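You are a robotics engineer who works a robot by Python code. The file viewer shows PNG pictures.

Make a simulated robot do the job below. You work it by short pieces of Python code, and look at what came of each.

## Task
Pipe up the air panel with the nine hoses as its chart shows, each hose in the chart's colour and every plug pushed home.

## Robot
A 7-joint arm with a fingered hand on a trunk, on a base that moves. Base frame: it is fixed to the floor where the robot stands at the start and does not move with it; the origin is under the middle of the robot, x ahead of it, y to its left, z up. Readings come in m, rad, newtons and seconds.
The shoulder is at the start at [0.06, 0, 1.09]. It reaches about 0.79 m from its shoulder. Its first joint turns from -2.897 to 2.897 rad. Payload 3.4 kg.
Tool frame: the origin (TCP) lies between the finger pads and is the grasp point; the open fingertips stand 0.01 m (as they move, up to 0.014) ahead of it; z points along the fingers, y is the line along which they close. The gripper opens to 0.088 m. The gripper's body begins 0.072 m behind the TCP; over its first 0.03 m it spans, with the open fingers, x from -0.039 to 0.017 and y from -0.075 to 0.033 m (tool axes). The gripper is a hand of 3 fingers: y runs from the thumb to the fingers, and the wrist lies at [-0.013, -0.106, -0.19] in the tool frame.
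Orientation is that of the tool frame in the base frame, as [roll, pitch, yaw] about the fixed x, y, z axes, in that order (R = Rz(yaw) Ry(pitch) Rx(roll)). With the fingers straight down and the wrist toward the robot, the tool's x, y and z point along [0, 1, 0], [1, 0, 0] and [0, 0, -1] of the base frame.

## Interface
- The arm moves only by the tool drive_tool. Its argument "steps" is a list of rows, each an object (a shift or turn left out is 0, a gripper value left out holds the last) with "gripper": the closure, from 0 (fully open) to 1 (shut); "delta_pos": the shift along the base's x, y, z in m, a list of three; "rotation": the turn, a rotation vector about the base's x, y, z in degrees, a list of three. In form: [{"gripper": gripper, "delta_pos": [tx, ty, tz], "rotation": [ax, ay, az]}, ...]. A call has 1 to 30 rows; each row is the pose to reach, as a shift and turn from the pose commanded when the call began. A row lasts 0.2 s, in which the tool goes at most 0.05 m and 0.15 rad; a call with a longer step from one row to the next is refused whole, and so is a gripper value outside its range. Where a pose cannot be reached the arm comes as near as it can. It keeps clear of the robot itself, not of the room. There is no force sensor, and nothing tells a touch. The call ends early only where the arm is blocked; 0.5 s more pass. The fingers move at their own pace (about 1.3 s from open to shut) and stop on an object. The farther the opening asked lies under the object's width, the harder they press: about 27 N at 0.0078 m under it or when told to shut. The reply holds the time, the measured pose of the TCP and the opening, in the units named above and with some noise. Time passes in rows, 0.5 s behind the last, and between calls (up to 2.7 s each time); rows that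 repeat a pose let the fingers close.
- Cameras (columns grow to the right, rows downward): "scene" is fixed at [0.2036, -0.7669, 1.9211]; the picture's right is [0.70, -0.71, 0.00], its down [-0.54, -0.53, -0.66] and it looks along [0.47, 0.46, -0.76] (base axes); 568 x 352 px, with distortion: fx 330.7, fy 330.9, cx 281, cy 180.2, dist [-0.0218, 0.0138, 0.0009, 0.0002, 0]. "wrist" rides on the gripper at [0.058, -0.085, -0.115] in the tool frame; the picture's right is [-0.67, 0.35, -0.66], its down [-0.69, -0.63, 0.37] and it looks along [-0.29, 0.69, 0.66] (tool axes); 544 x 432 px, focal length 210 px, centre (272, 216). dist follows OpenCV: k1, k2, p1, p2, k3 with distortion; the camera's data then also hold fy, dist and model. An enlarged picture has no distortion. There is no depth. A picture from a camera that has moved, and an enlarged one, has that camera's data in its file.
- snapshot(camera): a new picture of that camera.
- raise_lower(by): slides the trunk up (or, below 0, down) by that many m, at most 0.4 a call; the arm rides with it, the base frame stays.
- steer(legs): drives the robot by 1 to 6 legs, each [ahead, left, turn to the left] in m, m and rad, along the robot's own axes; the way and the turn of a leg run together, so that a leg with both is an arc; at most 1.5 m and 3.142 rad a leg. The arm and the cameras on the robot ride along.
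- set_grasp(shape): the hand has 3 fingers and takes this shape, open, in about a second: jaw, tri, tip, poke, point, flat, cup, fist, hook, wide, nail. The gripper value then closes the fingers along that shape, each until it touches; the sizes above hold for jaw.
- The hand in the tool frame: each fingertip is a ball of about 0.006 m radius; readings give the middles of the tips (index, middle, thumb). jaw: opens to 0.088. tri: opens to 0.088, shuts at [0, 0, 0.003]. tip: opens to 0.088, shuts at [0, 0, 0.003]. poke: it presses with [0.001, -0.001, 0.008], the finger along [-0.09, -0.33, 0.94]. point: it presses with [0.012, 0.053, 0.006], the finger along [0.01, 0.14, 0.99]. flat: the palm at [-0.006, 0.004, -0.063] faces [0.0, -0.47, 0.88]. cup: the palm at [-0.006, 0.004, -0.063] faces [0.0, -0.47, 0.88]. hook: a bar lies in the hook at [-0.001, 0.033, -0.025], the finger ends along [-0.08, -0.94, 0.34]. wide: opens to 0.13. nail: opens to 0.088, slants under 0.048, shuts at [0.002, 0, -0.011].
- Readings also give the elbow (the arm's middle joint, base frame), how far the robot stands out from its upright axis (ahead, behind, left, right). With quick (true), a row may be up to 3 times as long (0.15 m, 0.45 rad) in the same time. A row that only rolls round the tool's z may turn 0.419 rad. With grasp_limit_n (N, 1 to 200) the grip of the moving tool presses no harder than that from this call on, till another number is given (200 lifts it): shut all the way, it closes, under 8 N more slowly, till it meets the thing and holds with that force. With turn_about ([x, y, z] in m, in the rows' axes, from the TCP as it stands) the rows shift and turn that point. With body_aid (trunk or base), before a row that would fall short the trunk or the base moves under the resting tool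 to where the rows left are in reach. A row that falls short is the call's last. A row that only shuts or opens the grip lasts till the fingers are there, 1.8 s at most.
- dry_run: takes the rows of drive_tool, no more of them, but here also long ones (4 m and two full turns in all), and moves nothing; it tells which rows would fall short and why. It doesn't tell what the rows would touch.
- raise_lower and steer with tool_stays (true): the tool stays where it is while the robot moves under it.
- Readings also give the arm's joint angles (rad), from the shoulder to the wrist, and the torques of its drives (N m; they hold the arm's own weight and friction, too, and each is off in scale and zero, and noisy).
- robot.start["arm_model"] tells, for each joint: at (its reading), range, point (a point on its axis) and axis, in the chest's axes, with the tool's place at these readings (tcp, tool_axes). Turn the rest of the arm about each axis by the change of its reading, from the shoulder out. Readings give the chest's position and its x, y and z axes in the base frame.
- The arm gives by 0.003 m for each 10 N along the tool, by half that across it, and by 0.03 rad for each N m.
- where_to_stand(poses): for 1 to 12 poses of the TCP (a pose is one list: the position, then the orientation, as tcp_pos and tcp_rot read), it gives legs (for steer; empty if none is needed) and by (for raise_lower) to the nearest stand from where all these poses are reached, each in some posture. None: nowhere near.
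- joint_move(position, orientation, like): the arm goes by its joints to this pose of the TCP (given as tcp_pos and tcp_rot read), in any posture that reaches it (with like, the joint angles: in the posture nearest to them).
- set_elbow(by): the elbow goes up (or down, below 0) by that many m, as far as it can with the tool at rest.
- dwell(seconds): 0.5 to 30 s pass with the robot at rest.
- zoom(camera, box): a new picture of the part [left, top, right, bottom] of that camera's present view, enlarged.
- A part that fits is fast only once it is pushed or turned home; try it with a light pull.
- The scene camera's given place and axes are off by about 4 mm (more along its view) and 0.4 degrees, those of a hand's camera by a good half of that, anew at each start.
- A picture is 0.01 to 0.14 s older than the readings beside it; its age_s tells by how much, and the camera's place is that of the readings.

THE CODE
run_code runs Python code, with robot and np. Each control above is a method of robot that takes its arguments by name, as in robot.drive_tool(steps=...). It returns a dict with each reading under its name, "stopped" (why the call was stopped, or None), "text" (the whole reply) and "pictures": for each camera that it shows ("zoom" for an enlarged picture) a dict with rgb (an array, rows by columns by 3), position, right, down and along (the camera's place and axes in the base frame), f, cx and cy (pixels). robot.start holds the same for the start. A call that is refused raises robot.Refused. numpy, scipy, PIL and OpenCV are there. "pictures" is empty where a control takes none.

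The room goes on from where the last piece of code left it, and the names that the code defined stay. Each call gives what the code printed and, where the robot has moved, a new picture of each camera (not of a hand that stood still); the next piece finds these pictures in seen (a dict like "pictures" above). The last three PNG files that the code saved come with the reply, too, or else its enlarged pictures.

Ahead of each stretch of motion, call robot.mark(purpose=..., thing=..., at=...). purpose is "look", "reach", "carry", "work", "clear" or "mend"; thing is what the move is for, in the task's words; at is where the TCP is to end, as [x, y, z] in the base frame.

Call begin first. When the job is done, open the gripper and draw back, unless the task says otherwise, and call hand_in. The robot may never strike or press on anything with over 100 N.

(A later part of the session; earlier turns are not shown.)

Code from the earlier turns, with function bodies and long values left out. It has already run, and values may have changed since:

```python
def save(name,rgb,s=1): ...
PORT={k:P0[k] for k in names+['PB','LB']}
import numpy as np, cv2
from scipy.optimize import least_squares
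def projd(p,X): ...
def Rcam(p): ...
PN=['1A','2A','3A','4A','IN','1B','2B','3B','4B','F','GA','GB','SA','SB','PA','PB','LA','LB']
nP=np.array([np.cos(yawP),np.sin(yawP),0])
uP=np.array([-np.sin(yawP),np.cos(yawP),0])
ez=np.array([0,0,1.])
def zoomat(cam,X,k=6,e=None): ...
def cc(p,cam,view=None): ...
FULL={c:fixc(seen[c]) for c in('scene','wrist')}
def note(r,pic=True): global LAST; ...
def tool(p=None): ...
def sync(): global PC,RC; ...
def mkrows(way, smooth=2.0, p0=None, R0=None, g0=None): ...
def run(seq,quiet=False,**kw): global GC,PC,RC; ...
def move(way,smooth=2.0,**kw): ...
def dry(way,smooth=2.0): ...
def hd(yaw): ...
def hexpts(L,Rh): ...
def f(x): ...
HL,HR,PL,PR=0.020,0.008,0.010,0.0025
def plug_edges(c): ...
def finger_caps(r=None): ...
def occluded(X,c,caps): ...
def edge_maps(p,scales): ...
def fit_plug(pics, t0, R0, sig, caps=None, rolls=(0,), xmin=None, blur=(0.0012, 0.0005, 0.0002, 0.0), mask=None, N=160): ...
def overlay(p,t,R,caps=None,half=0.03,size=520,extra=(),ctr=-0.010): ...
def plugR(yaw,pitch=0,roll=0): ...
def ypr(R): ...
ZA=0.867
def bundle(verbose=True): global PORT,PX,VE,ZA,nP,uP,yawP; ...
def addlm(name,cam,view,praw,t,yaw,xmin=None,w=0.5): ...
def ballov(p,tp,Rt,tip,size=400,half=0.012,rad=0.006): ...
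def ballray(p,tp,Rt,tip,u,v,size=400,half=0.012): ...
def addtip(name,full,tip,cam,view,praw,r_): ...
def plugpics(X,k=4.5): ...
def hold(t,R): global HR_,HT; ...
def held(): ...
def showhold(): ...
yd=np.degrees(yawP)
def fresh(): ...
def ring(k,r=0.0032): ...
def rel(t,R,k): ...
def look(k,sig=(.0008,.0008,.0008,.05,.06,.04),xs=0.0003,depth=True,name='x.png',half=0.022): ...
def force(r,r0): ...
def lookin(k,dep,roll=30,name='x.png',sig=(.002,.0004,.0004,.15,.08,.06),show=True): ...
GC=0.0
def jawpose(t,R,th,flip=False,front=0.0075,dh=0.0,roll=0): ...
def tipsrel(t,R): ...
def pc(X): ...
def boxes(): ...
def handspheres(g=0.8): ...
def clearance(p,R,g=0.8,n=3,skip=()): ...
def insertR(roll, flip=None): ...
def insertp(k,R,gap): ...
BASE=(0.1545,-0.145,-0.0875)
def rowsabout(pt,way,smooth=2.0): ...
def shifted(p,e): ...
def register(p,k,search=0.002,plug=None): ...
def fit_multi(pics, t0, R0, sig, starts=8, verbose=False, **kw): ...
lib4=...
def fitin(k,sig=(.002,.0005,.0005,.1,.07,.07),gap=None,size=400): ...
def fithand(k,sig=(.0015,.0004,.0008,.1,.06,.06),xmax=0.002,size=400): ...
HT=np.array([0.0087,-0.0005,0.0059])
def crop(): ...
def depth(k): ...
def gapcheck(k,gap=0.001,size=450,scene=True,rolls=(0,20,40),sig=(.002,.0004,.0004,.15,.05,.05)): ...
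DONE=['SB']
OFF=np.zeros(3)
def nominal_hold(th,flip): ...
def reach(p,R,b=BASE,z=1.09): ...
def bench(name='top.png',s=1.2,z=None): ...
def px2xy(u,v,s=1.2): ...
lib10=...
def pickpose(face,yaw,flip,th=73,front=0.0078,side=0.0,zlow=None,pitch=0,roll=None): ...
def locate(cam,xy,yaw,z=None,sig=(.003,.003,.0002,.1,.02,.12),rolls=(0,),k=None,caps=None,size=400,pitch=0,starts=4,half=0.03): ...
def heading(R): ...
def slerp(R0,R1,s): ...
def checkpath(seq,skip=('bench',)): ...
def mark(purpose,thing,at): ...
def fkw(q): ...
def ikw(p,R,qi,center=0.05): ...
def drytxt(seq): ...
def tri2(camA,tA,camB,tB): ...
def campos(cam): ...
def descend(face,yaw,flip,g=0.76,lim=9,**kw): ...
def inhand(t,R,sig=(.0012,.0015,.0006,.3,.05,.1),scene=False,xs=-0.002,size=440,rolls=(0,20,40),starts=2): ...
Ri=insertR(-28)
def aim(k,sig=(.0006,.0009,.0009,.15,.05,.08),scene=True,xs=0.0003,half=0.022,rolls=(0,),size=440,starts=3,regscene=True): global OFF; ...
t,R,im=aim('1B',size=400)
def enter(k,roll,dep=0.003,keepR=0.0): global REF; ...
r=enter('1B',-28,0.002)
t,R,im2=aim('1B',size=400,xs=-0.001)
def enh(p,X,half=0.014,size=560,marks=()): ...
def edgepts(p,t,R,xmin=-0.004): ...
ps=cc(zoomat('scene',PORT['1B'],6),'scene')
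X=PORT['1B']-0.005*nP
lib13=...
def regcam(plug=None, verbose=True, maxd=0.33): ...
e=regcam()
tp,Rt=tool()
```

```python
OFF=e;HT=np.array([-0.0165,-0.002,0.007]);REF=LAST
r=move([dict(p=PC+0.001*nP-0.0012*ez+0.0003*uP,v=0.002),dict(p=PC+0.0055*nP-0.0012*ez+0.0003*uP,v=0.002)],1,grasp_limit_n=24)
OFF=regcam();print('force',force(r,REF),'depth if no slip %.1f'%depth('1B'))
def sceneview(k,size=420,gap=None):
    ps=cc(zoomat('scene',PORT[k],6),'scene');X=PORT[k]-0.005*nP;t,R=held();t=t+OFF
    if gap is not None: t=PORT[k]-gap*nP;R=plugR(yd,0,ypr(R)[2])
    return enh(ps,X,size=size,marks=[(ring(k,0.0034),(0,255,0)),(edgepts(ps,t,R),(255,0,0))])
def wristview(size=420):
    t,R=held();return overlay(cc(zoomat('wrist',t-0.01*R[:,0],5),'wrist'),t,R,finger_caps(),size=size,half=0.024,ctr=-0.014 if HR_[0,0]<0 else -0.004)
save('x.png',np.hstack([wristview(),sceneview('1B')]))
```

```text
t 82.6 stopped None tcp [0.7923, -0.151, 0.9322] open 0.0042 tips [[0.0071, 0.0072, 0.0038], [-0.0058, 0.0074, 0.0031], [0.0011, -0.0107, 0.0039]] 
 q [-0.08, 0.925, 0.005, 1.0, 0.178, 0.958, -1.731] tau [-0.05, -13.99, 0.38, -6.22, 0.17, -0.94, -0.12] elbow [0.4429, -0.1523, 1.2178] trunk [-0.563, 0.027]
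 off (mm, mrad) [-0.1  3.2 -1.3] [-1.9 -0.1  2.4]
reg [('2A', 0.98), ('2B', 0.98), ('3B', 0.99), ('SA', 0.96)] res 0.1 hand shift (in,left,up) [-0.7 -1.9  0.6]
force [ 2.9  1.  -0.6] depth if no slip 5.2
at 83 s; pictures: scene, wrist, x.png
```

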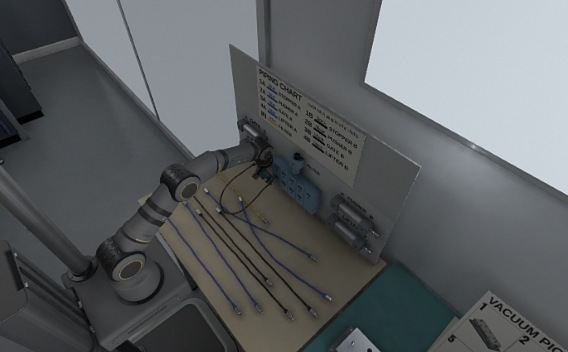

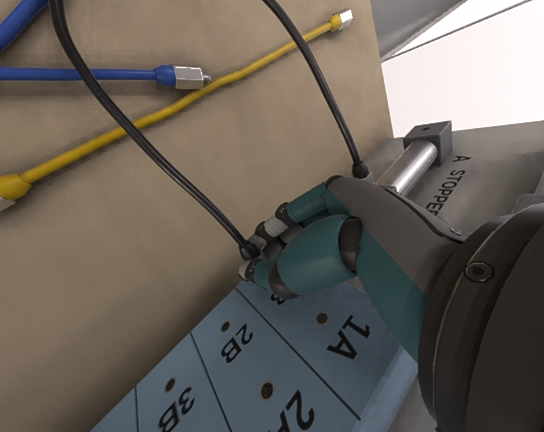

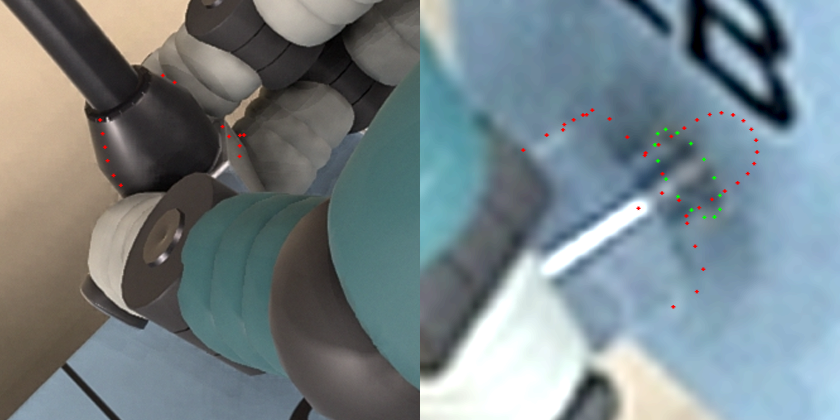

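```python
r=move([dict(p=PC+0.0095*nP,v=0.0028)],1)
OFF=regcam();print('force',force(r,REF),'depth if no slip %.1f'%depth('1B'))
save('x.png',np.hstack([wristview(),sceneview('1B',gap=0)]))
```

```text
t 84.0 stopped None tcp [0.7973, -0.1502, 0.9304] open 0.0046 tips [[0.0074, 0.009, 0.0042], [-0.0065, 0.0084, 0.0026], [0.0029, -0.0113, 0.0016]] 
 q [-0.08, 0.972, 0.005, 0.92, 0.176, 1.002, -1.723] tau [1.2, -17.9, -0.7, -10.69, -0.24, -4.02, -0.53] elbow [0.4467, -0.1507, 1.2099] trunk [-0.563, 0.027]
 off (mm, mrad) [-6.4  4.1 -1.9] [-0.9 11.7  3.1]
reg [('2A', 0.98), ('2B', 0.98), ('3B', 0.98), ('SA', 0.95)] res 0.0 hand shift (in,left,up) [ 0.5 -1.3  0.6]
force [16.7 -0.1  2. ] depth if no slip 9.5
at 84 s; pictures: scene, wrist, x.png
```

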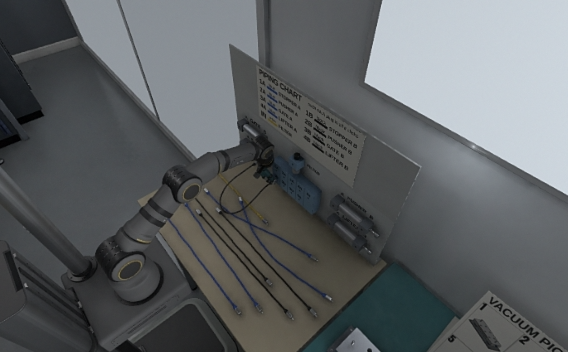

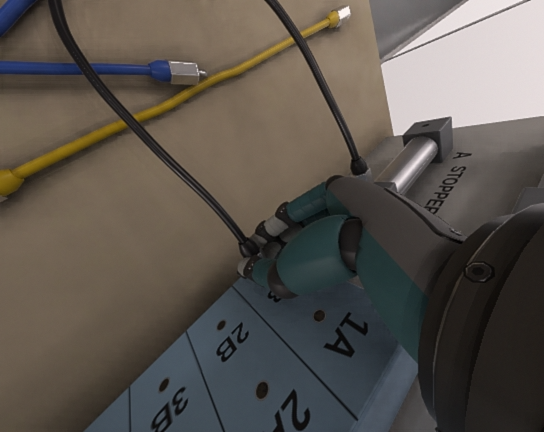

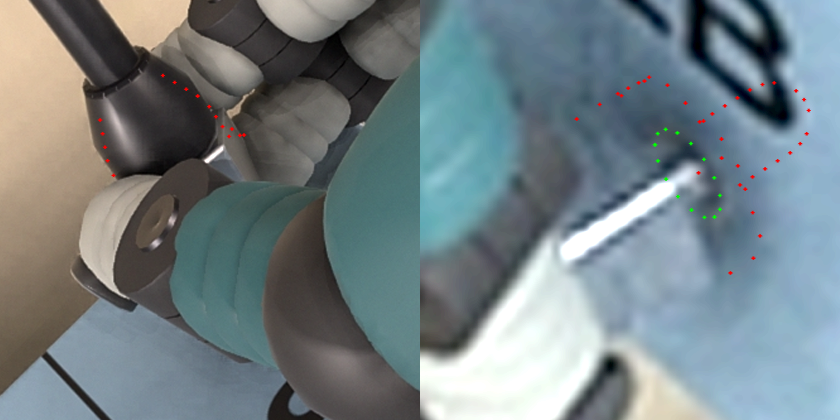

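```python
r=move([dict(p=PC+0.0035*nP,v=0.002)],1,grasp_limit_n=200)
OFF=regcam();print('force',force(r,REF),'depth if no slip %.1f'%depth('1B'))
save('x.png',np.hstack([wristview(),sceneview('1B',gap=0)]))
```

```text
t 84.9 stopped None tcp [0.7984, -0.1486, 0.9309] open 0.004 tips [[0.0074, 0.009, 0.0042], [-0.0093, 0.0083, 0.0028], [0.005, -0.0102, 0.0016]] 
 q [-0.08, 0.993, 0.005, 0.883, 0.175, 1.023, -1.721] tau [2.4, -19.03, -1.4, -12.17, -0.53, -5.61, -0.66] elbow [0.4488, -0.1508, 1.2026] trunk [-0.563, 0.027]
 off (mm, mrad) [-7.9  4.6  0.2] [-1.6 17.4  4.9]
reg [('2A', 0.93), ('2B', 0.95), ('3B', 0.95), ('SA', 0.94)] res 0.0 hand shift (in,left,up) [-0.4 -0.3 -1.3]
force [23.9 -1.2  1.7] depth if no slip 10.6
at 85 s; pictures: scene, wrist, x.png
```

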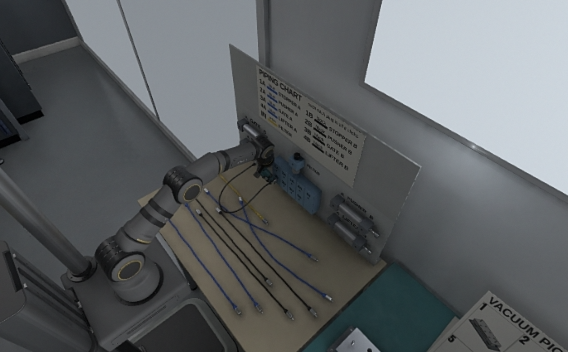

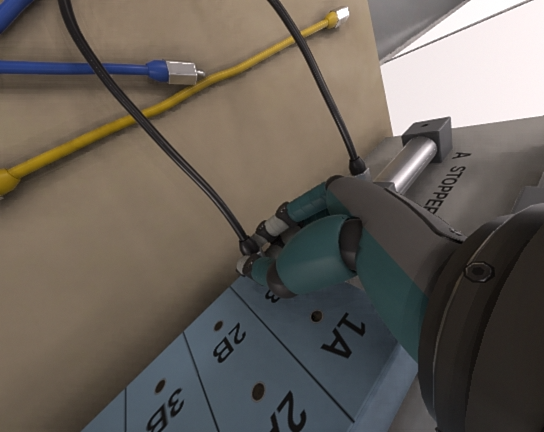

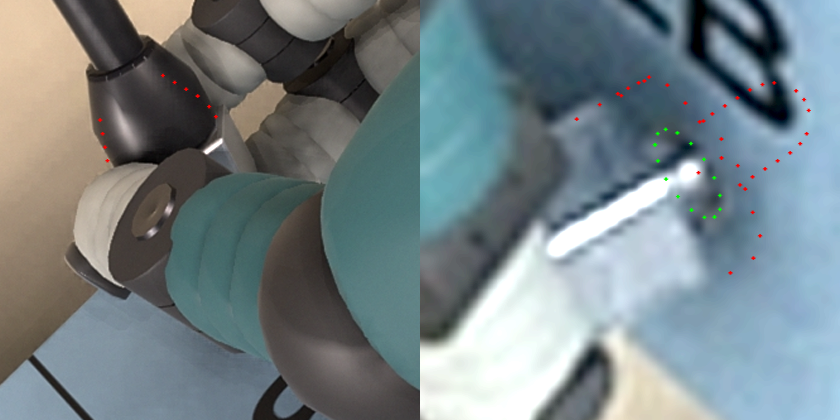

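```python
def fitport(k,gap,sig=(.0015,.0003,.0003,.15,.08,.08),size=420,xs=-0.008,scene=True,rolls=(0,),R0=None,half=0.018):
    t,R=held();R=plugR(yd,0,ypr(R)[2]) if R0 is None else R0;t0=PORT[k]-R[:,0]*gap
    pw=shifted(cc(zoomat('wrist',t0-0.012*nP,5),'wrist'),OFF);ps=cc(zoomat('scene',t0,6),'scene');caps=[(o+OFF,r_) for o,r_ in finger_caps()]
    t,R,sc=fit_multi([pw,ps] if scene else [pw],t0,R,sig,starts=4,caps=caps,xmin=[-1,xs],N=220,mask=lambda P:P[:,0]<max(gap-0.002,0.0001),rolls=np.radians(rolls))
    print('score %.2f gap %.1f'%(sc,(PORT[k]-t)@nP*1e3),end=' ');rel(t,R,k);hold(t-OFF,R);showhold();tipsrel(t-OFF,R)
    return np.hstack([overlay(pw,t,R,caps,size=size,half=0.024,ctr=-0.014 if HR_[0,0]<0 else -0.004),enh(ps,PORT[k]-0.008*nP,half=half,size=size,marks=[(ring(k,0.0034),(0,255,0)),(edgepts(ps,t,R,-0.012),(255,0,0))])])
save('x.png',fitport('1B',0.0045,size=560))
```

```text
score 0.55 gap 4.0 tip to 1B: in 5.9 left -1.0 up 0.8 | axis left -7.9 up 3.8 deg
in hand: face [-12.   -3.8   6.2] tilt 72.6 side -8.8
tips on plug [[-20.8, 6.8, -7.9], [-5.4, 11.2, -3.1], [-16.4, -8.3, 3.7]]
at 85 s; pictures: x.png
```

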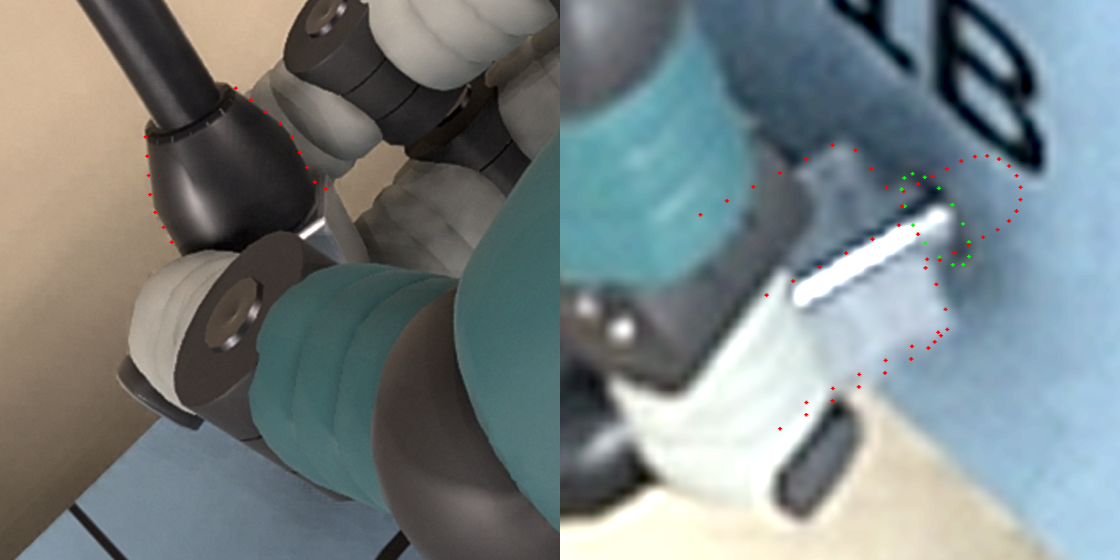

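```python
r=move([dict(p=PC-0.0015*nP-0.0045*uP+0.002*ez,v=0.0015)],1)
OFF=regcam();print('force',force(r,REF));save('x.png',fitport('1B',0.002,size=480))
```

```text
t 86.4 stopped None tcp [0.8, -0.1508, 0.9325] open 0.004 tips [[0.0059, 0.0102, 0.0037], [-0.01, 0.0096, 0.0039], [0.0039, -0.0095, 0.0016]] 
 q [-0.072, 0.984, 0.009, 0.89, 0.178, 1.021, -1.733] tau [4.62, -19.19, -3.16, -9.36, -1.19, -3.38, -0.37] elbow [0.4497, -0.1538, 1.2057] trunk [-0.563, 0.027]
 off (mm, mrad) [-4.7  6.4 -1.9] [ 2.4 12.4  8.1]
reg [('2A', 0.96), ('2B', 0.97), ('3B', 0.98), ('SA', 0.94)] res 0.0 hand shift (in,left,up) [ 0.7 -0.4  0.3]
force [12.3 -6.   4.5]
score 0.42 gap 1.8 tip to 1B: in 8.2 left -0.3 up -0.0 | axis left -2.2 up 0.2 deg
in hand: face [-11.5  -1.1   6.6] tilt 71.9 side -2.1
tips on plug [[-17.8, 8.1, -7.3], [-2.7, 10.3, -3.1], [-15.9, -8.0, 4.2]]
at 86 s; pictures: scene, wrist, x.png
```

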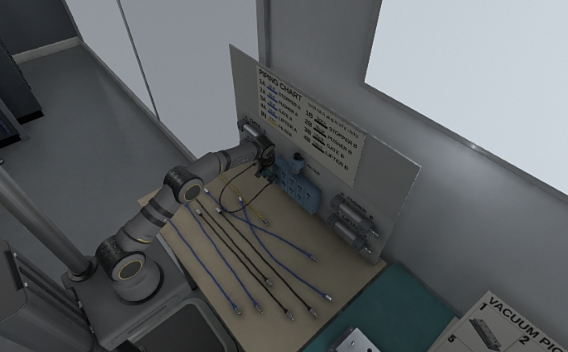

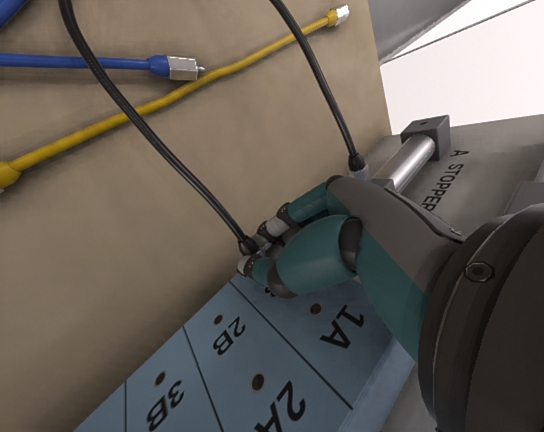

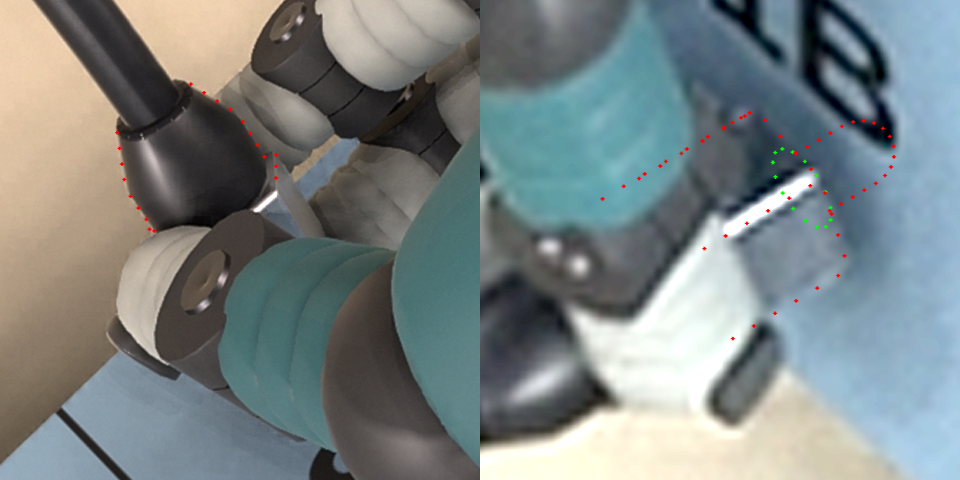

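```python
p1=PC-0.006*nP+0.003*uP-0.0012*ez
r=move([dict(p=p1,v=0.003)],1)
r=run([(PC,RC,1.0)]+mkrows([dict(p=PC-0.007*nP,v=0.003)],1),grasp_limit_n=3)
OFF=regcam();print('force',force(r,REF));save('x.png',fitport('1B',0.001,size=480,xs=-0.012))
```

```text
t 87.4 stopped None tcp [0.7983, -0.1506, 0.9325] open 0.004 tips [[0.0059, 0.0102, 0.0037], [-0.0109, 0.0092, 0.0044], [0.003, -0.01, 0.002]] 
 q [-0.075, 0.958, 0.009, 0.937, 0.176, 0.988, -1.731] tau [1.64, -15.15, -1.37, -5.03, -0.4, -0.54, 0.02] elbow [0.4474, -0.1536, 1.2125] trunk [-0.563, 0.027]
 off (mm, mrad) [ 0.7  2.9 -1.2] [-0.4  3.8  5.7]
t 88.7 stopped None tcp [0.7943, -0.1519, 0.9322] open 0.0063 tips [[0.0051, 0.0086, 0.0039], [-0.0093, 0.0102, 0.0045], [0.001, -0.0135, 0.0025]] 
 q [-0.075, 0.925, 0.009, 0.995, 0.175, 0.96, -1.735] tau [0.68, -14.17, -0.22, -3.77, -0.02, 0.64, 0.15] elbow [0.4443, -0.1528, 1.2178] trunk [-0.563, 0.027]
 off (mm, mrad) [ 3.3  1.5 -2.1] [-4.1 -0.1  4.1]
reg [('2A', 0.97), ('2B', 0.98), ('3B', 0.98), ('SA', 0.96)] res 0.0 hand shift (in,left,up) [-0.2 -0.4  1.2]
force [-5.6 -1.   1.3]
score 0.43 gap -0.8 tip to 1B: in 10.7 left 0.5 up 1.4 | axis left 2.9 up 8.0 deg
in hand: face [-19.4  -0.2   8.1] tilt 80.6 side -0.7
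tips on plug [[-24.9, 7.5, -3.9], [-10.7, 10.0, -3.2], [-20.8, -10.9, 8.4]]
at 89 s; pictures: scene, wrist, x.png
```

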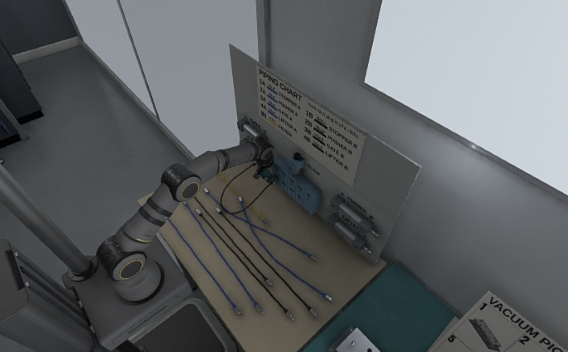

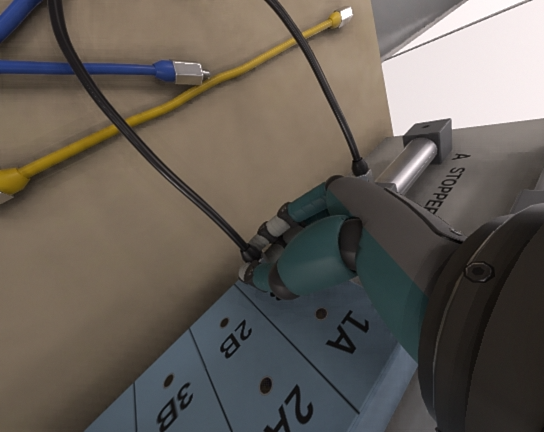

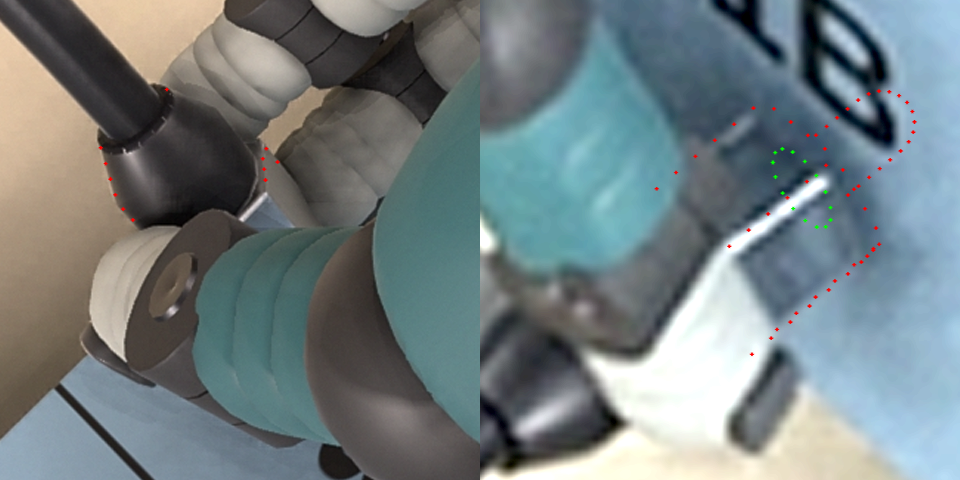

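```python
DONE.append('1B')
t,R,im=locate('scene',[0.513,-0.418],-94,rolls=(0,));face,yaw=t,heading(R)
pg,Rg=pickpose(face,yaw,True);pre=pg+0.035*ez
def leave(back=0.003,up=0.03):
    # unload, open, and draw the fingers off the plug
    p1=PC+back*nP;zt=RC[:,2]
    return [(p1,RC,0.78)]+mkrows([dict(p=p1-up*zt-0.008*nP,v=0.012)],1,p0=p1,g0=0.76)[:-1],p1-up*zt-0.008*nP
mark('clear','first black hose',PC-0.03*RC[:,2])
seq,p2=leave()
seq+=mkrows([dict(p=p2+[-0.07,-0.03,0.04],R=slerp(RC,Rg,0.2),v=0.035,g=0.72),dict(p=pre+[0.02,0.03,0.04],R=Rg),dict(p=pre,v=0.025)],p0=seq[-1][0],g0=0.76)
if checkpath(seq[1:]):
    run(seq[:4],quiet=True,grasp_limit_n=200);mark('reach','second black hose, plug for 3B',pg);r=run(seq[4:])
    t,R,im2=locate('wrist',face-0.01*hd(yaw),yaw,sig=(.0015,.0015,.0002,.1,.02,.05),caps=finger_caps(),half=0.04)
    t3,R3_,im3=locate('scene',PORT['1B']-0.01*nP,yd,z=PORT['1B'][2],sig=(.002,.0003,.0003,.1,.03,.03),rolls=(0,20,40));rel(t3,R3_,'1B')
    save('x.png',np.hstack([im,im2,im3]))
```

```text
scene face [ 0.5121 -0.4294  0.8676] ypr [-94.5   1.3   0.8] score 0.49
20 rows; least clearance (0, ('finger-valve', 7.5)) every row is in reach
 off (mm, mrad) [ 0.5  0.4 -1.4] [-4.7  0.4  2.5]
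t 94.0 stopped None tcp [0.5138, -0.4114, 0.9046] open 0.0254 tips [[0.0053, 0.0182, 0.003], [-0.0106, 0.0192, 0.0033], [-0.0005, -0.0177, 0.0022]] 
 q [0.522, 0.246, -0.223, 2.36, 2.056, 0.34, -2.794] tau [0.11, -6.76, -0.48, -3.74, 0.23, 0.4, -0.03] elbow [0.2881, -0.2088, 1.3357] trunk [-0.563, 0.027]
 off (mm, mrad) [ 0.7  1.3 -0.7] [-1.9  0.6 -0.4]
wrist face [ 0.5127 -0.4291  0.8675] ypr [-95.9  -0.7   4.6] score 0.61
scene face [ 0.8135 -0.1547  0.9304] ypr [-2.8 -2.8 -0.5] score 0.44
tip to 1B: in 9.0 left 0.1 up 0.3 | axis left 2.3 up 2.8 deg
at 94 s; pictures: scene, wrist, x.png
```

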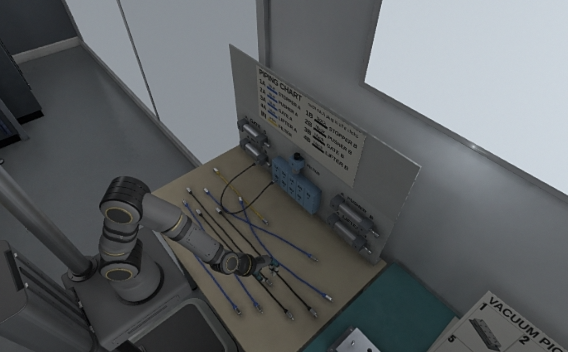

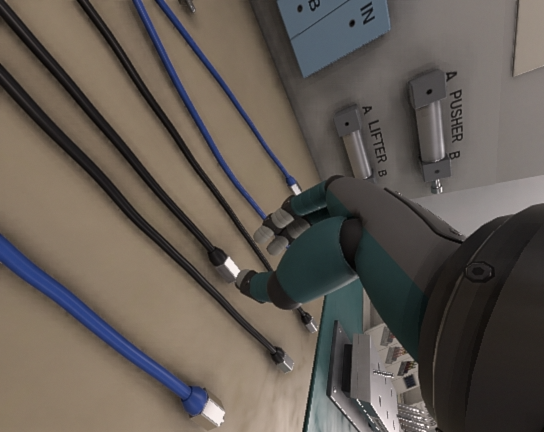

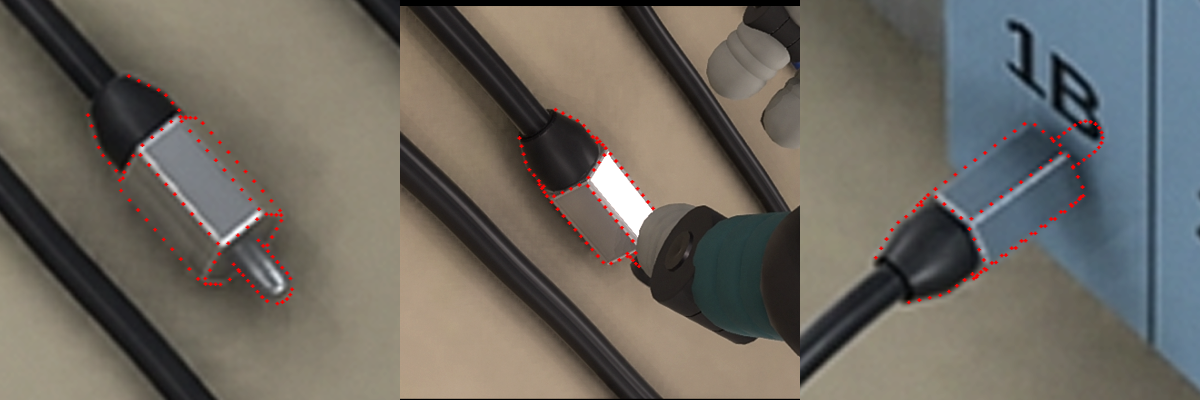

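```python
HOV=(t,R)
def seated(k,size=400,half=0.02,cam='scene'):
    p=cc(zoomat(cam,PORT[k]-0.014*nP,6),cam);R0=plugR(yd)
    t,R,sc=fit_multi([p],PORT[k]-0.0005*nP,R0,(.002,.0001,.0001,.1,.04,.04),starts=3,N=200,rolls=np.radians([0,20,40]),mask=lambda P:P[:,0]<0.0001)
    print(k,'score %.2f gap %.1f'%(sc,(PORT[k]-t)@nP*1e3),end=' ');rel(t,R,k)
    E=edgepts(p,t,R,-1);return enh(p,PORT[k]-0.014*nP,half,size,marks=[(E[(E-t)@R[:,0]<0.0001][::2],(255,0,0))])
save('x.png',np.hstack([seated('SB',560),seated('1B',560)]))
```

```text
SB score 0.52 gap 0.8 tip to SB: in 9.2 left 0.3 up -0.1 | axis left 1.6 up -0.9 deg
1B score 0.52 gap 1.5 tip to 1B: in 8.4 left 0.6 up 0.2 | axis left 3.7 up 1.4 deg
at 94 s; pictures: x.png
```

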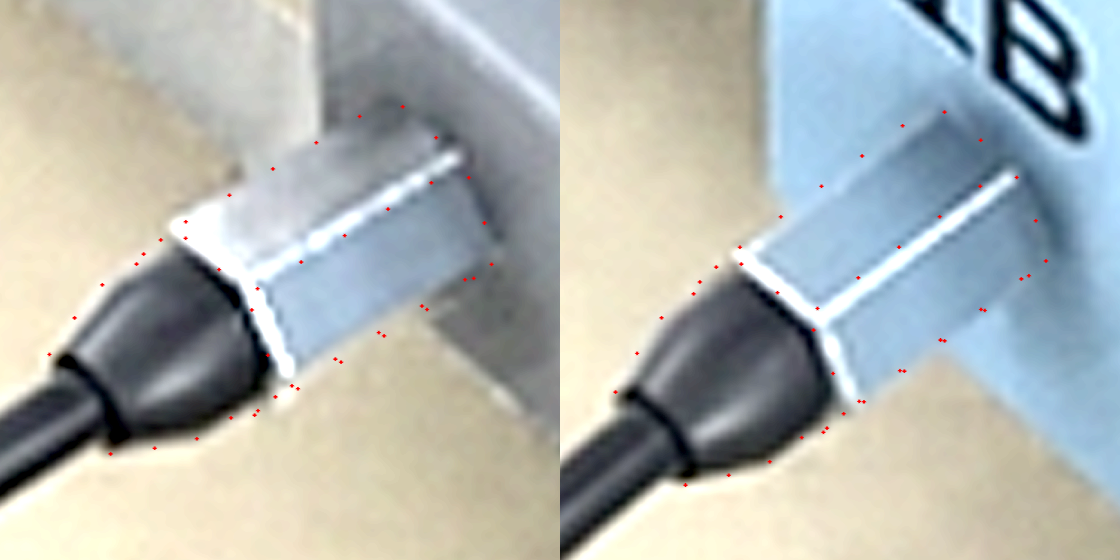

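```python
t,R=HOV;face=np.r_[(face[:2]+t[:2])/2,ZA];yaw=-95.3
pg,Rg=pickpose(face,yaw,True,side=0.0025,front=0.0085);print(drytxt(mkrows([dict(p=pg,R=Rg,v=0.01)])))
sync()
r=descend(face,yaw,True,side=0.0025,front=0.0085)
t0=face+0.002*hd(yaw+90)+0.0005*ez
t,R,im=inhand(t0,plugR(yaw,0,0),sig=(.0012,.0015,.0008,.3,.04,.08),scene=True,xs=-0.012);tipsrel(t,R);save('x.png',im)
```

```text
every row is in reach
t 96.6 stopped None tcp [0.5169, -0.4118, 0.8719] open 0.0087 tips [[0.0045, 0.0114, 0.0035], [-0.0094, 0.0103, 0.0025], [0.0005, -0.0111, 0.0028]] 
 q [0.405, 0.384, -0.33, 2.346, 2.288, 0.435, -2.971] tau [0.16, -6.61, -0.66, -2.63, 0.18, 0.1, -0.01] elbow [0.3198, -0.2207, 1.319] trunk [-0.563, 0.027]
 off (mm, mrad) [ 0.6 -0.4  1.4] [-2.2  0.4 -0.8]
score 0.49 [ 0.5159 -0.4297  0.8694] [-96.   -1.9  -2.2]
in hand: face [-16.4  -0.6   8.3] tilt 74.8 side -0.6
tips on plug [[-21.6, 11.8, -0.4], [-8.4, 10.7, 4.2], [-17.7, -10.7, 0.5]]
at 97 s; pictures: scene, wrist, x.png
```

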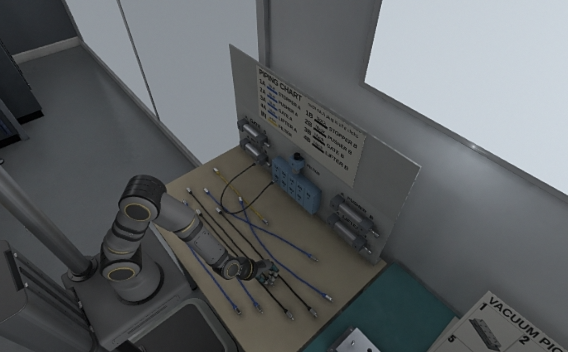

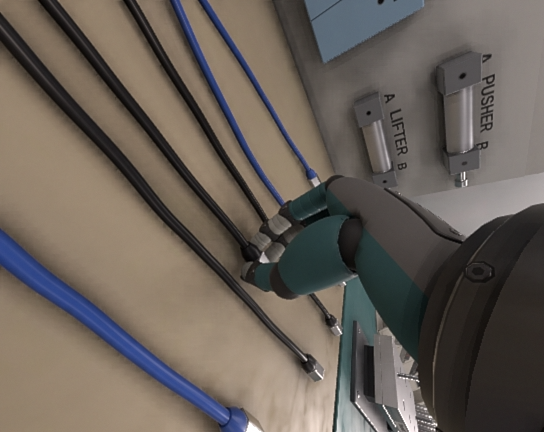

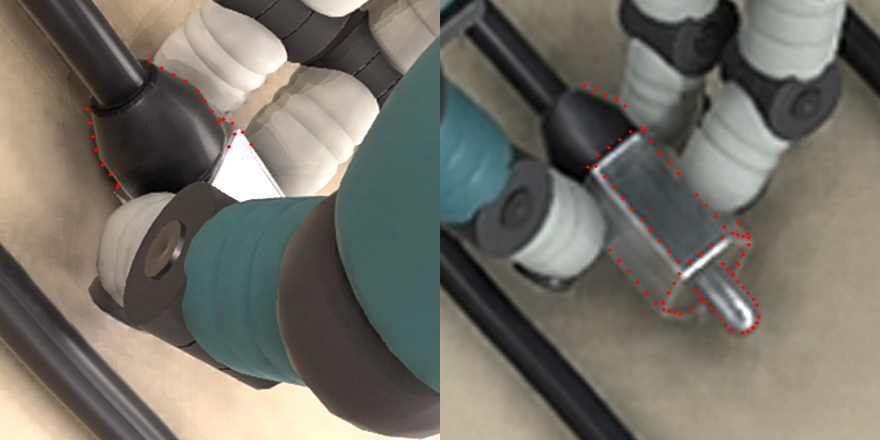

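```python
lib4=lib4.replace("x0=None,seed=0):","x0=None,seed=0,piv=0.0):").replace("        return t0+x[...,:3]@R0.T,R0@Rot.from_rotvec(x*np.array([0,0,0,0,1,1.])@np.eye(6)[:,3:]).as_matrix()@Rot.from_rotvec((x[...,3:4]+ro)*np.array([1.,0,0])).as_matrix()",
"        Rr=R0@Rot.from_rotvec(x*np.array([0,0,0,0,1,1.])@np.eye(6)[:,3:]).as_matrix()@Rot.from_rotvec((x[...,3:4]+ro)*np.array([1.,0,0])).as_matrix()\n        return t0+x[...,:3]@R0.T+piv*(R0[:,0]-Rr[...,0]),Rr")
open('lib4.py','w').write(lib4);exec(lib4)
lib12=r'''
def aim(k,sig=(.0006,.0005,.0005,.15,.05,.08),scene=True,xs=0.0003,half=0.018,rolls=(0,),size=440,starts=3):
    global OFF
    t,R=held();OFF=e=regcam(plug=(t,R));mid=(t+PORT[k])/2;fl=HR_[0,0]<0
    pw=shifted(cc(zoomat('wrist',t-0.016*R[:,0] if fl else t,4.5),'wrist'),e);ps=cc(zoomat('scene',mid,6),'scene')
    t=t+e;caps=[(o+e,r_) for o,r_ in finger_caps()];mk=lambda P:((P@R.T+t-PORT[k])@nP<-0.001)
    t,R,sc=fit_multi([pw,ps] if scene else [pw],t,R,sig,starts=starts,caps=caps,xmin=[-1,xs],N=220,mask=mk,rolls=np.radians(rolls),piv=-0.014);print('score %.2f roll %.0f'%(sc,ypr(R)[2]))
    hold(t-e,R);showhold();rel(t,R,k);ex=[(ring(k,0.0034),(0,255,0))]
    return t,R,np.hstack([overlay(pw,t,R,caps,extra=ex,ctr=-0.014 if fl else 0.001,half=0.024,size=size),enh(ps,t+0.004*R[:,0],half=half,size=size,marks=ex+[(edgepts(ps,t,R,-0.008),(255,0,0))])])
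def showhold():
    a=HR_[:,0];print('in hand: face',(HT*1e3).round(1),'pinch',((HT-0.014*a)*1e3).round(1),'tilt %.1f side %.1f'%(np.degrees(np.arctan2(abs(a[0]),a[2])),np.degrees(np.arcsin(a[1]))))
def carryrows(k,roll,via,gap=0.018,fr=None,start=()):
    Ri=insertR(roll);p_in=insertp(k,Ri,gap);print('at home',clearance(insertp(k,Ri,0),Ri),'reach %.3f'%reach(insertp(k,Ri,-0.006),Ri,BASE,LAST['chest position'][2]))
    fr=fr or list(np.linspace(0,1,len(via)+2)[1:-1])
    return mkrows(list(start)+[dict(p=p,R=slerp(RC,Ri,f),v=0.036) for p,f in zip(via,fr)]+[dict(p=p_in-0.025*nP+0.008*ez,R=Ri,v=0.03),dict(p=p_in,v=0.011)])
'''
open('lib12.py','w').write(lib12);exec(lib12)
mark('carry','second black hose, plug for 3B',PORT['3B']-0.017*nP)
r=move([dict(p=PC+0.012*ez,v=0.007),dict(p=PC+[0.02,0.015,0.045],v=0.02)],1.5,grasp_limit_n=20)
t,R=held();t,R,im1=inhand(t,R,sig=(.0012,.0012,.0012,.2,.1,.08),scene=True,xs=-0.0199,rolls=(0,-15,15),size=400)
seq=carryrows('3B',-28,[[0.62,-0.34,0.965],[0.70,-0.27,0.96]],fr=[0.4,0.85])
if checkpath(seq):
    r=run(seq);t,R,im=aim('3B',size=400,rolls=(0,-15,15));save('x.png',np.hstack([im1,im]))
else: save('x.png',im1)
```

```text
t 98.5 stopped None tcp [0.537, -0.3975, 0.9158] open 0.0 tips [[0.0052, 0.0025, 0.003], [-0.0084, 0.0023, 0.0023], [-0.0007, 0.0017, -0.0004]] 
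 q [0.346, 0.223, -0.309, 2.34, 2.073, 0.274, -2.712] tau [0.28, -7.33, -0.15, -3.75, 0.12, 0.35, 0.04] elbow [0.291, -0.1995, 1.3349] trunk [-0.563, 0.027]
 off (mm, mrad) [-2.   0.5  0.5] [-2.6  3.1  1.4]
score 0.24 [ 0.535  -0.4149  0.9126] [-91.1 -16.5   2. ]
in hand: face [-17.    1.1   9.5] pinch [-3.1  0.1  9.4] tilt 89.2 side 4.5
at home [('palm-valve', -21.9), ('link6-filter', -19.6), ('flange-filter', -19.2)] reach 0.593
17 rows; least clearance (16, ('flange-filter', -7.0)) every row is in reach
at 98 s; pictures: scene, wrist, x.png
```

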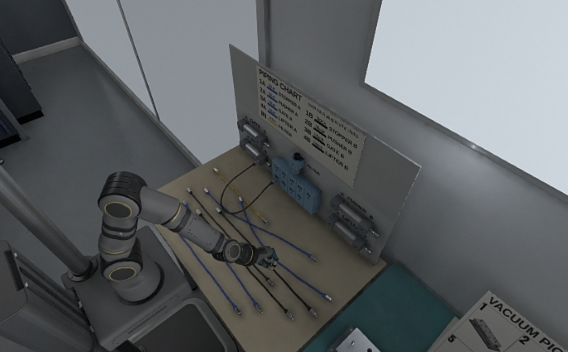

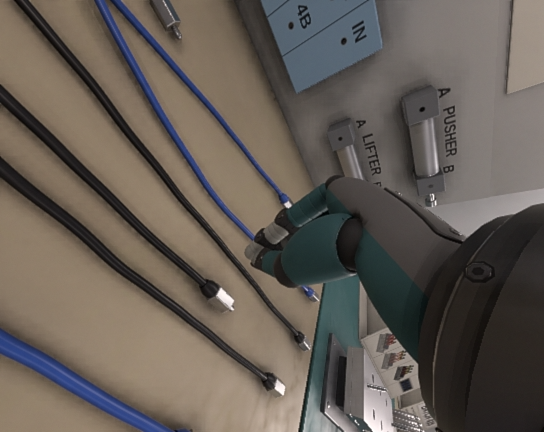

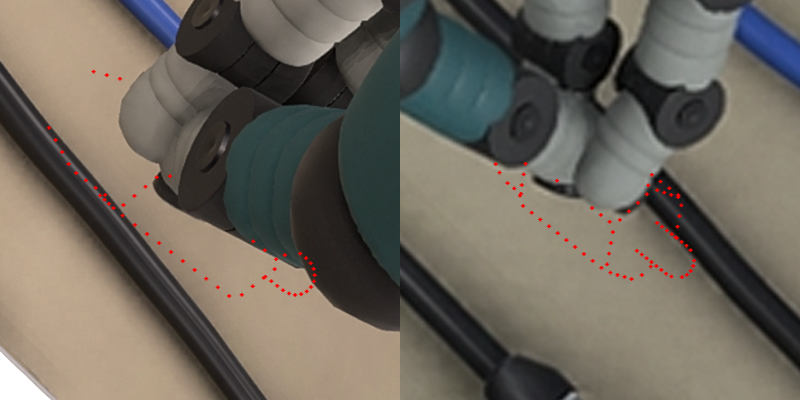

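```python
lib10=lib10.replace("ZLOW=0.8663","ZLOW=0.8645").replace("roll=2 if flip else -5","roll=7 if flip else -9");open('lib10.py','w').write(lib10);exec(lib10)
t,R,i1=locate('wrist',[0.516,-0.419],-95,caps=finger_caps(),rolls=(0,30));t2,R2_,i2=locate('scene',t-0.01*R[:,0],heading(R),rolls=(0,30))
face=np.r_[(t[:2]+t2[:2])/2,ZA];yaw=(heading(R)+heading(R2_))/2
pg,Rg=pickpose(face,yaw,True,side=0.001,front=0.0085);print(drytxt(mkrows([dict(p=pg+0.02*ez,R=Rg),dict(p=pg,R=Rg,v=0.01)])))
save('x.png',np.hstack([i1,i2]))
```

```text
wrist face [ 0.516  -0.4304  0.8675] ypr [-92.5   1.2  -1.3] score 0.59
scene face [ 0.5175 -0.4319  0.8676] ypr [-91.2   1.2   5.7] score 0.48
every row is in reach
at 98 s; pictures: scene, wrist, x.png
```

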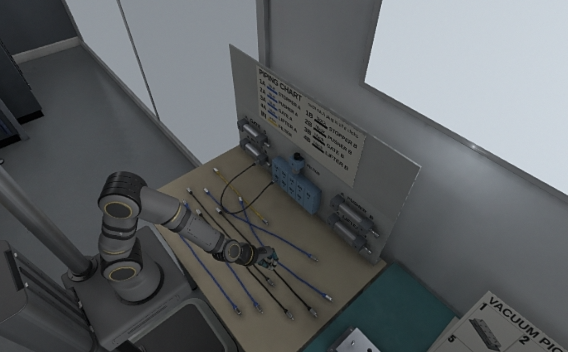

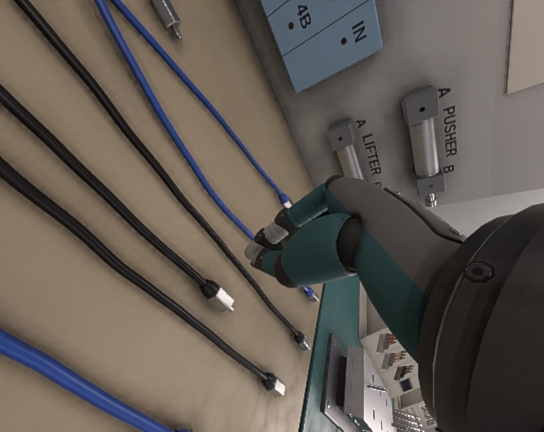

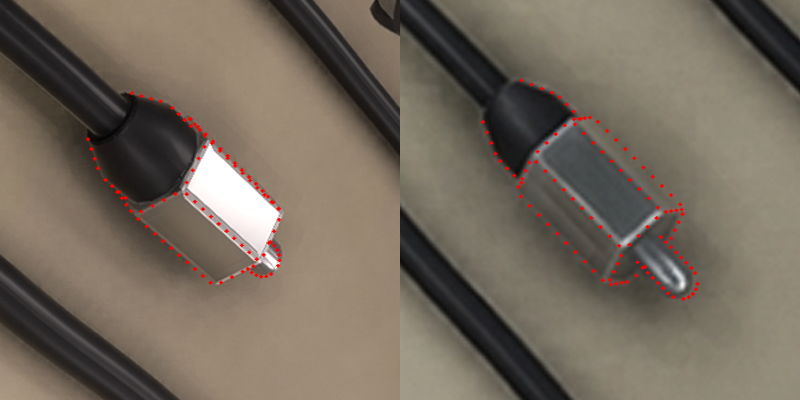

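```python
def descend(face,yaw,flip,g=0.76,lim=7,**kw):
    pg,Rg=pickpose(face,yaw,flip,**kw)
    seq=mkrows([dict(p=pg+0.022*ez,R=Rg,v=0.02,w=0.08),dict(p=pg,v=0.008)],1.3,g0=g)
    return run(seq+[(pg,Rg,1.0)],grasp_limit_n=lim)
mark('mend','second black hose, plug for 3B',pg)
sync();face=np.r_[(t[:2]*0.7+t2[:2]*0.3),ZA]
r=descend(face,yaw,True,side=0.001,front=0.009)
t0=face+0.001*hd(yaw+90)+0.0005*ez
t,R,im=inhand(t0,plugR(yaw,0,0),sig=(.0012,.0015,.0008,.3,.04,.08),scene=True,xs=-0.012,size=400);tipsrel(t,R)
mark('carry','second black hose, plug for 3B',PORT['3B']-0.017*nP)
r=move([dict(p=PC+0.012*ez,v=0.007),dict(p=PC+[0.015,0.012,0.04],v=0.02)],1.5)
t,R=held();t,R,im1=inhand(t,R,sig=(.0012,.0012,.0015,.2,.1,.08),scene=True,xs=-0.0199,rolls=(0,-15,15),size=400);tipsrel(t,R)
save('x.png',np.hstack([im,im1]))
```

```text
t 101.1 stopped None tcp [0.5197, -0.4127, 0.8711] open 0.0091 tips [[0.0049, 0.009, 0.0042], [-0.0104, 0.0088, 0.0029], [-0.0018, -0.0141, 0.0027]] 
 q [0.394, 0.429, -0.396, 2.354, 2.248, 0.607, -2.976] tau [0.34, -4.19, -0.28, -1.6, 0.11, -0.16, -0.04] elbow [0.3303, -0.2266, 1.3116] trunk [-0.563, 0.027]
 off (mm, mrad) [ 1.4 -1.   4.2] [ 3.4  0.4 -5.1]
score 0.50 [ 0.5172 -0.4323  0.868 ] [-91.4   3.   -2.2]
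in hand: face [-17.3  -2.8   9.9] pinch [-4.1 -2.9  5.1] tilt 70.1 side 0.5
tips on plug [[-22.7, 12.1, -0.7], [-8.8, 11.0, 5.6], [-17.1, -11.3, 0.1]]
t 102.8 stopped None tcp [0.5361, -0.401, 0.9082] open 0.0 tips [[0.0055, 0.0016, 0.0037], [-0.0099, 0.0029, 0.0026], [0.0004, -0.006, 0.0029]] 
 q [0.356, 0.279, -0.374, 2.365, 2.15, 0.471, -2.847] tau [0.04, -7.51, -0.28, -3.51, 0.21, 0.45, 0.02] elbow [0.2988, -0.2069, 1.3319] trunk [-0.563, 0.027]
 off (mm, mrad) [ 2.9 -0.6 -0.9] [ 6.9  2.2 -4.2]
score 0.28 [ 0.5347 -0.4224  0.8978] [-93.7   1.7  -9.2]
in hand: face [-18.1  -2.3  15.4] pinch [-4.8 -1.9 11. ] tilt 71.9 side -1.8
tips on plug [[-26.2, 2.6, 4.1], [-12.0, 3.7, 10.1], [-21.4, -5.1, 5.5]]
at 103 s; pictures: scene, wrist, x.png
```

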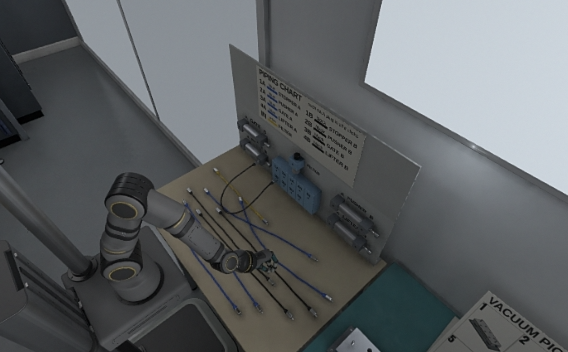

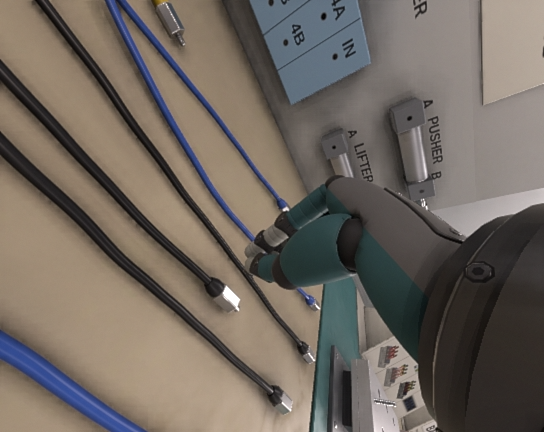

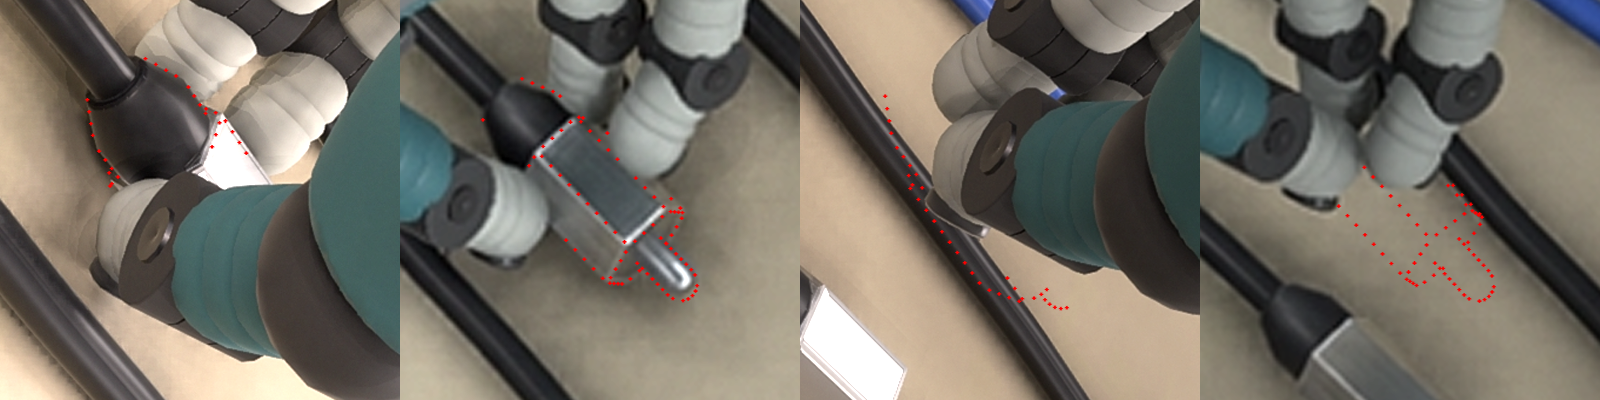

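```python
t,R,i1=locate('wrist',[0.518,-0.421],-92,caps=finger_caps(),rolls=(0,30));t2,R2_,i2=locate('scene',t-0.01*R[:,0],heading(R),rolls=(0,30))
face=np.r_[(t[:2]*0.7+t2[:2]*0.3),ZA];yaw=(heading(R)+heading(R2_))/2
kw=dict(th=89,roll=-3,front=0.0058,side=0.0005,zlow=-0.003)
sync();pg,Rg=pickpose(face,yaw,True,**kw);txt=drytxt(mkrows([dict(p=pg+0.02*ez,R=Rg),dict(p=pg,R=Rg,v=0.01)]));print(txt,pg)
if 'every' in txt:
    mark('mend','second black hose, plug for 3B',pg)
    r=descend(face,yaw,True,lim=10,**kw)
    t,R,im=inhand(face+0.0005*ez,plugR(yaw,0,0),sig=(.0012,.0015,.0008,.3,.04,.08),scene=True,xs=-0.014,size=560);tipsrel(t,R);save('x.png',im)
```

```text
wrist face [ 0.5213 -0.4318  0.8675] ypr [-89.6   0.3  -1.1] score 0.61
scene face [ 0.5209 -0.4322  0.8676] ypr [-88.5   0.4   6.7] score 0.46
every row is in reach [ 0.5226 -0.4167  0.8683]
t 106.3 stopped None tcp [0.5209, -0.4183, 0.8703] open 0.0088 tips [[0.0057, 0.0096, 0.0027], [-0.0093, 0.0092, 0.0025], [0.0008, -0.0115, 0.0026]] 
 q [0.497, 0.504, -0.368, 2.087, 1.389, 0.63, -2.105] tau [0.51, -7.67, -1.21, -2.73, 0.04, -0.2, -0.05] elbow [0.3355, -0.2451, 1.302] trunk [-0.563, 0.027]
 off (mm, mrad) [-1.5 -0.1  2.7] [-4.4 -9.1  1.3]
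score 0.48 [ 0.517  -0.4328  0.869 ] [-97.3   2.4  10.9]
in hand: face [-15.9  -4.2   2.6] pinch [-2.1 -2.2  1.6] tilt 86.0 side -8.2
tips on plug [[-23.3, 10.5, -2.1], [-8.5, 12.3, -1.0], [-15.5, -9.6, -0.7]]
at 107 s; pictures: scene, wrist, x.png
```

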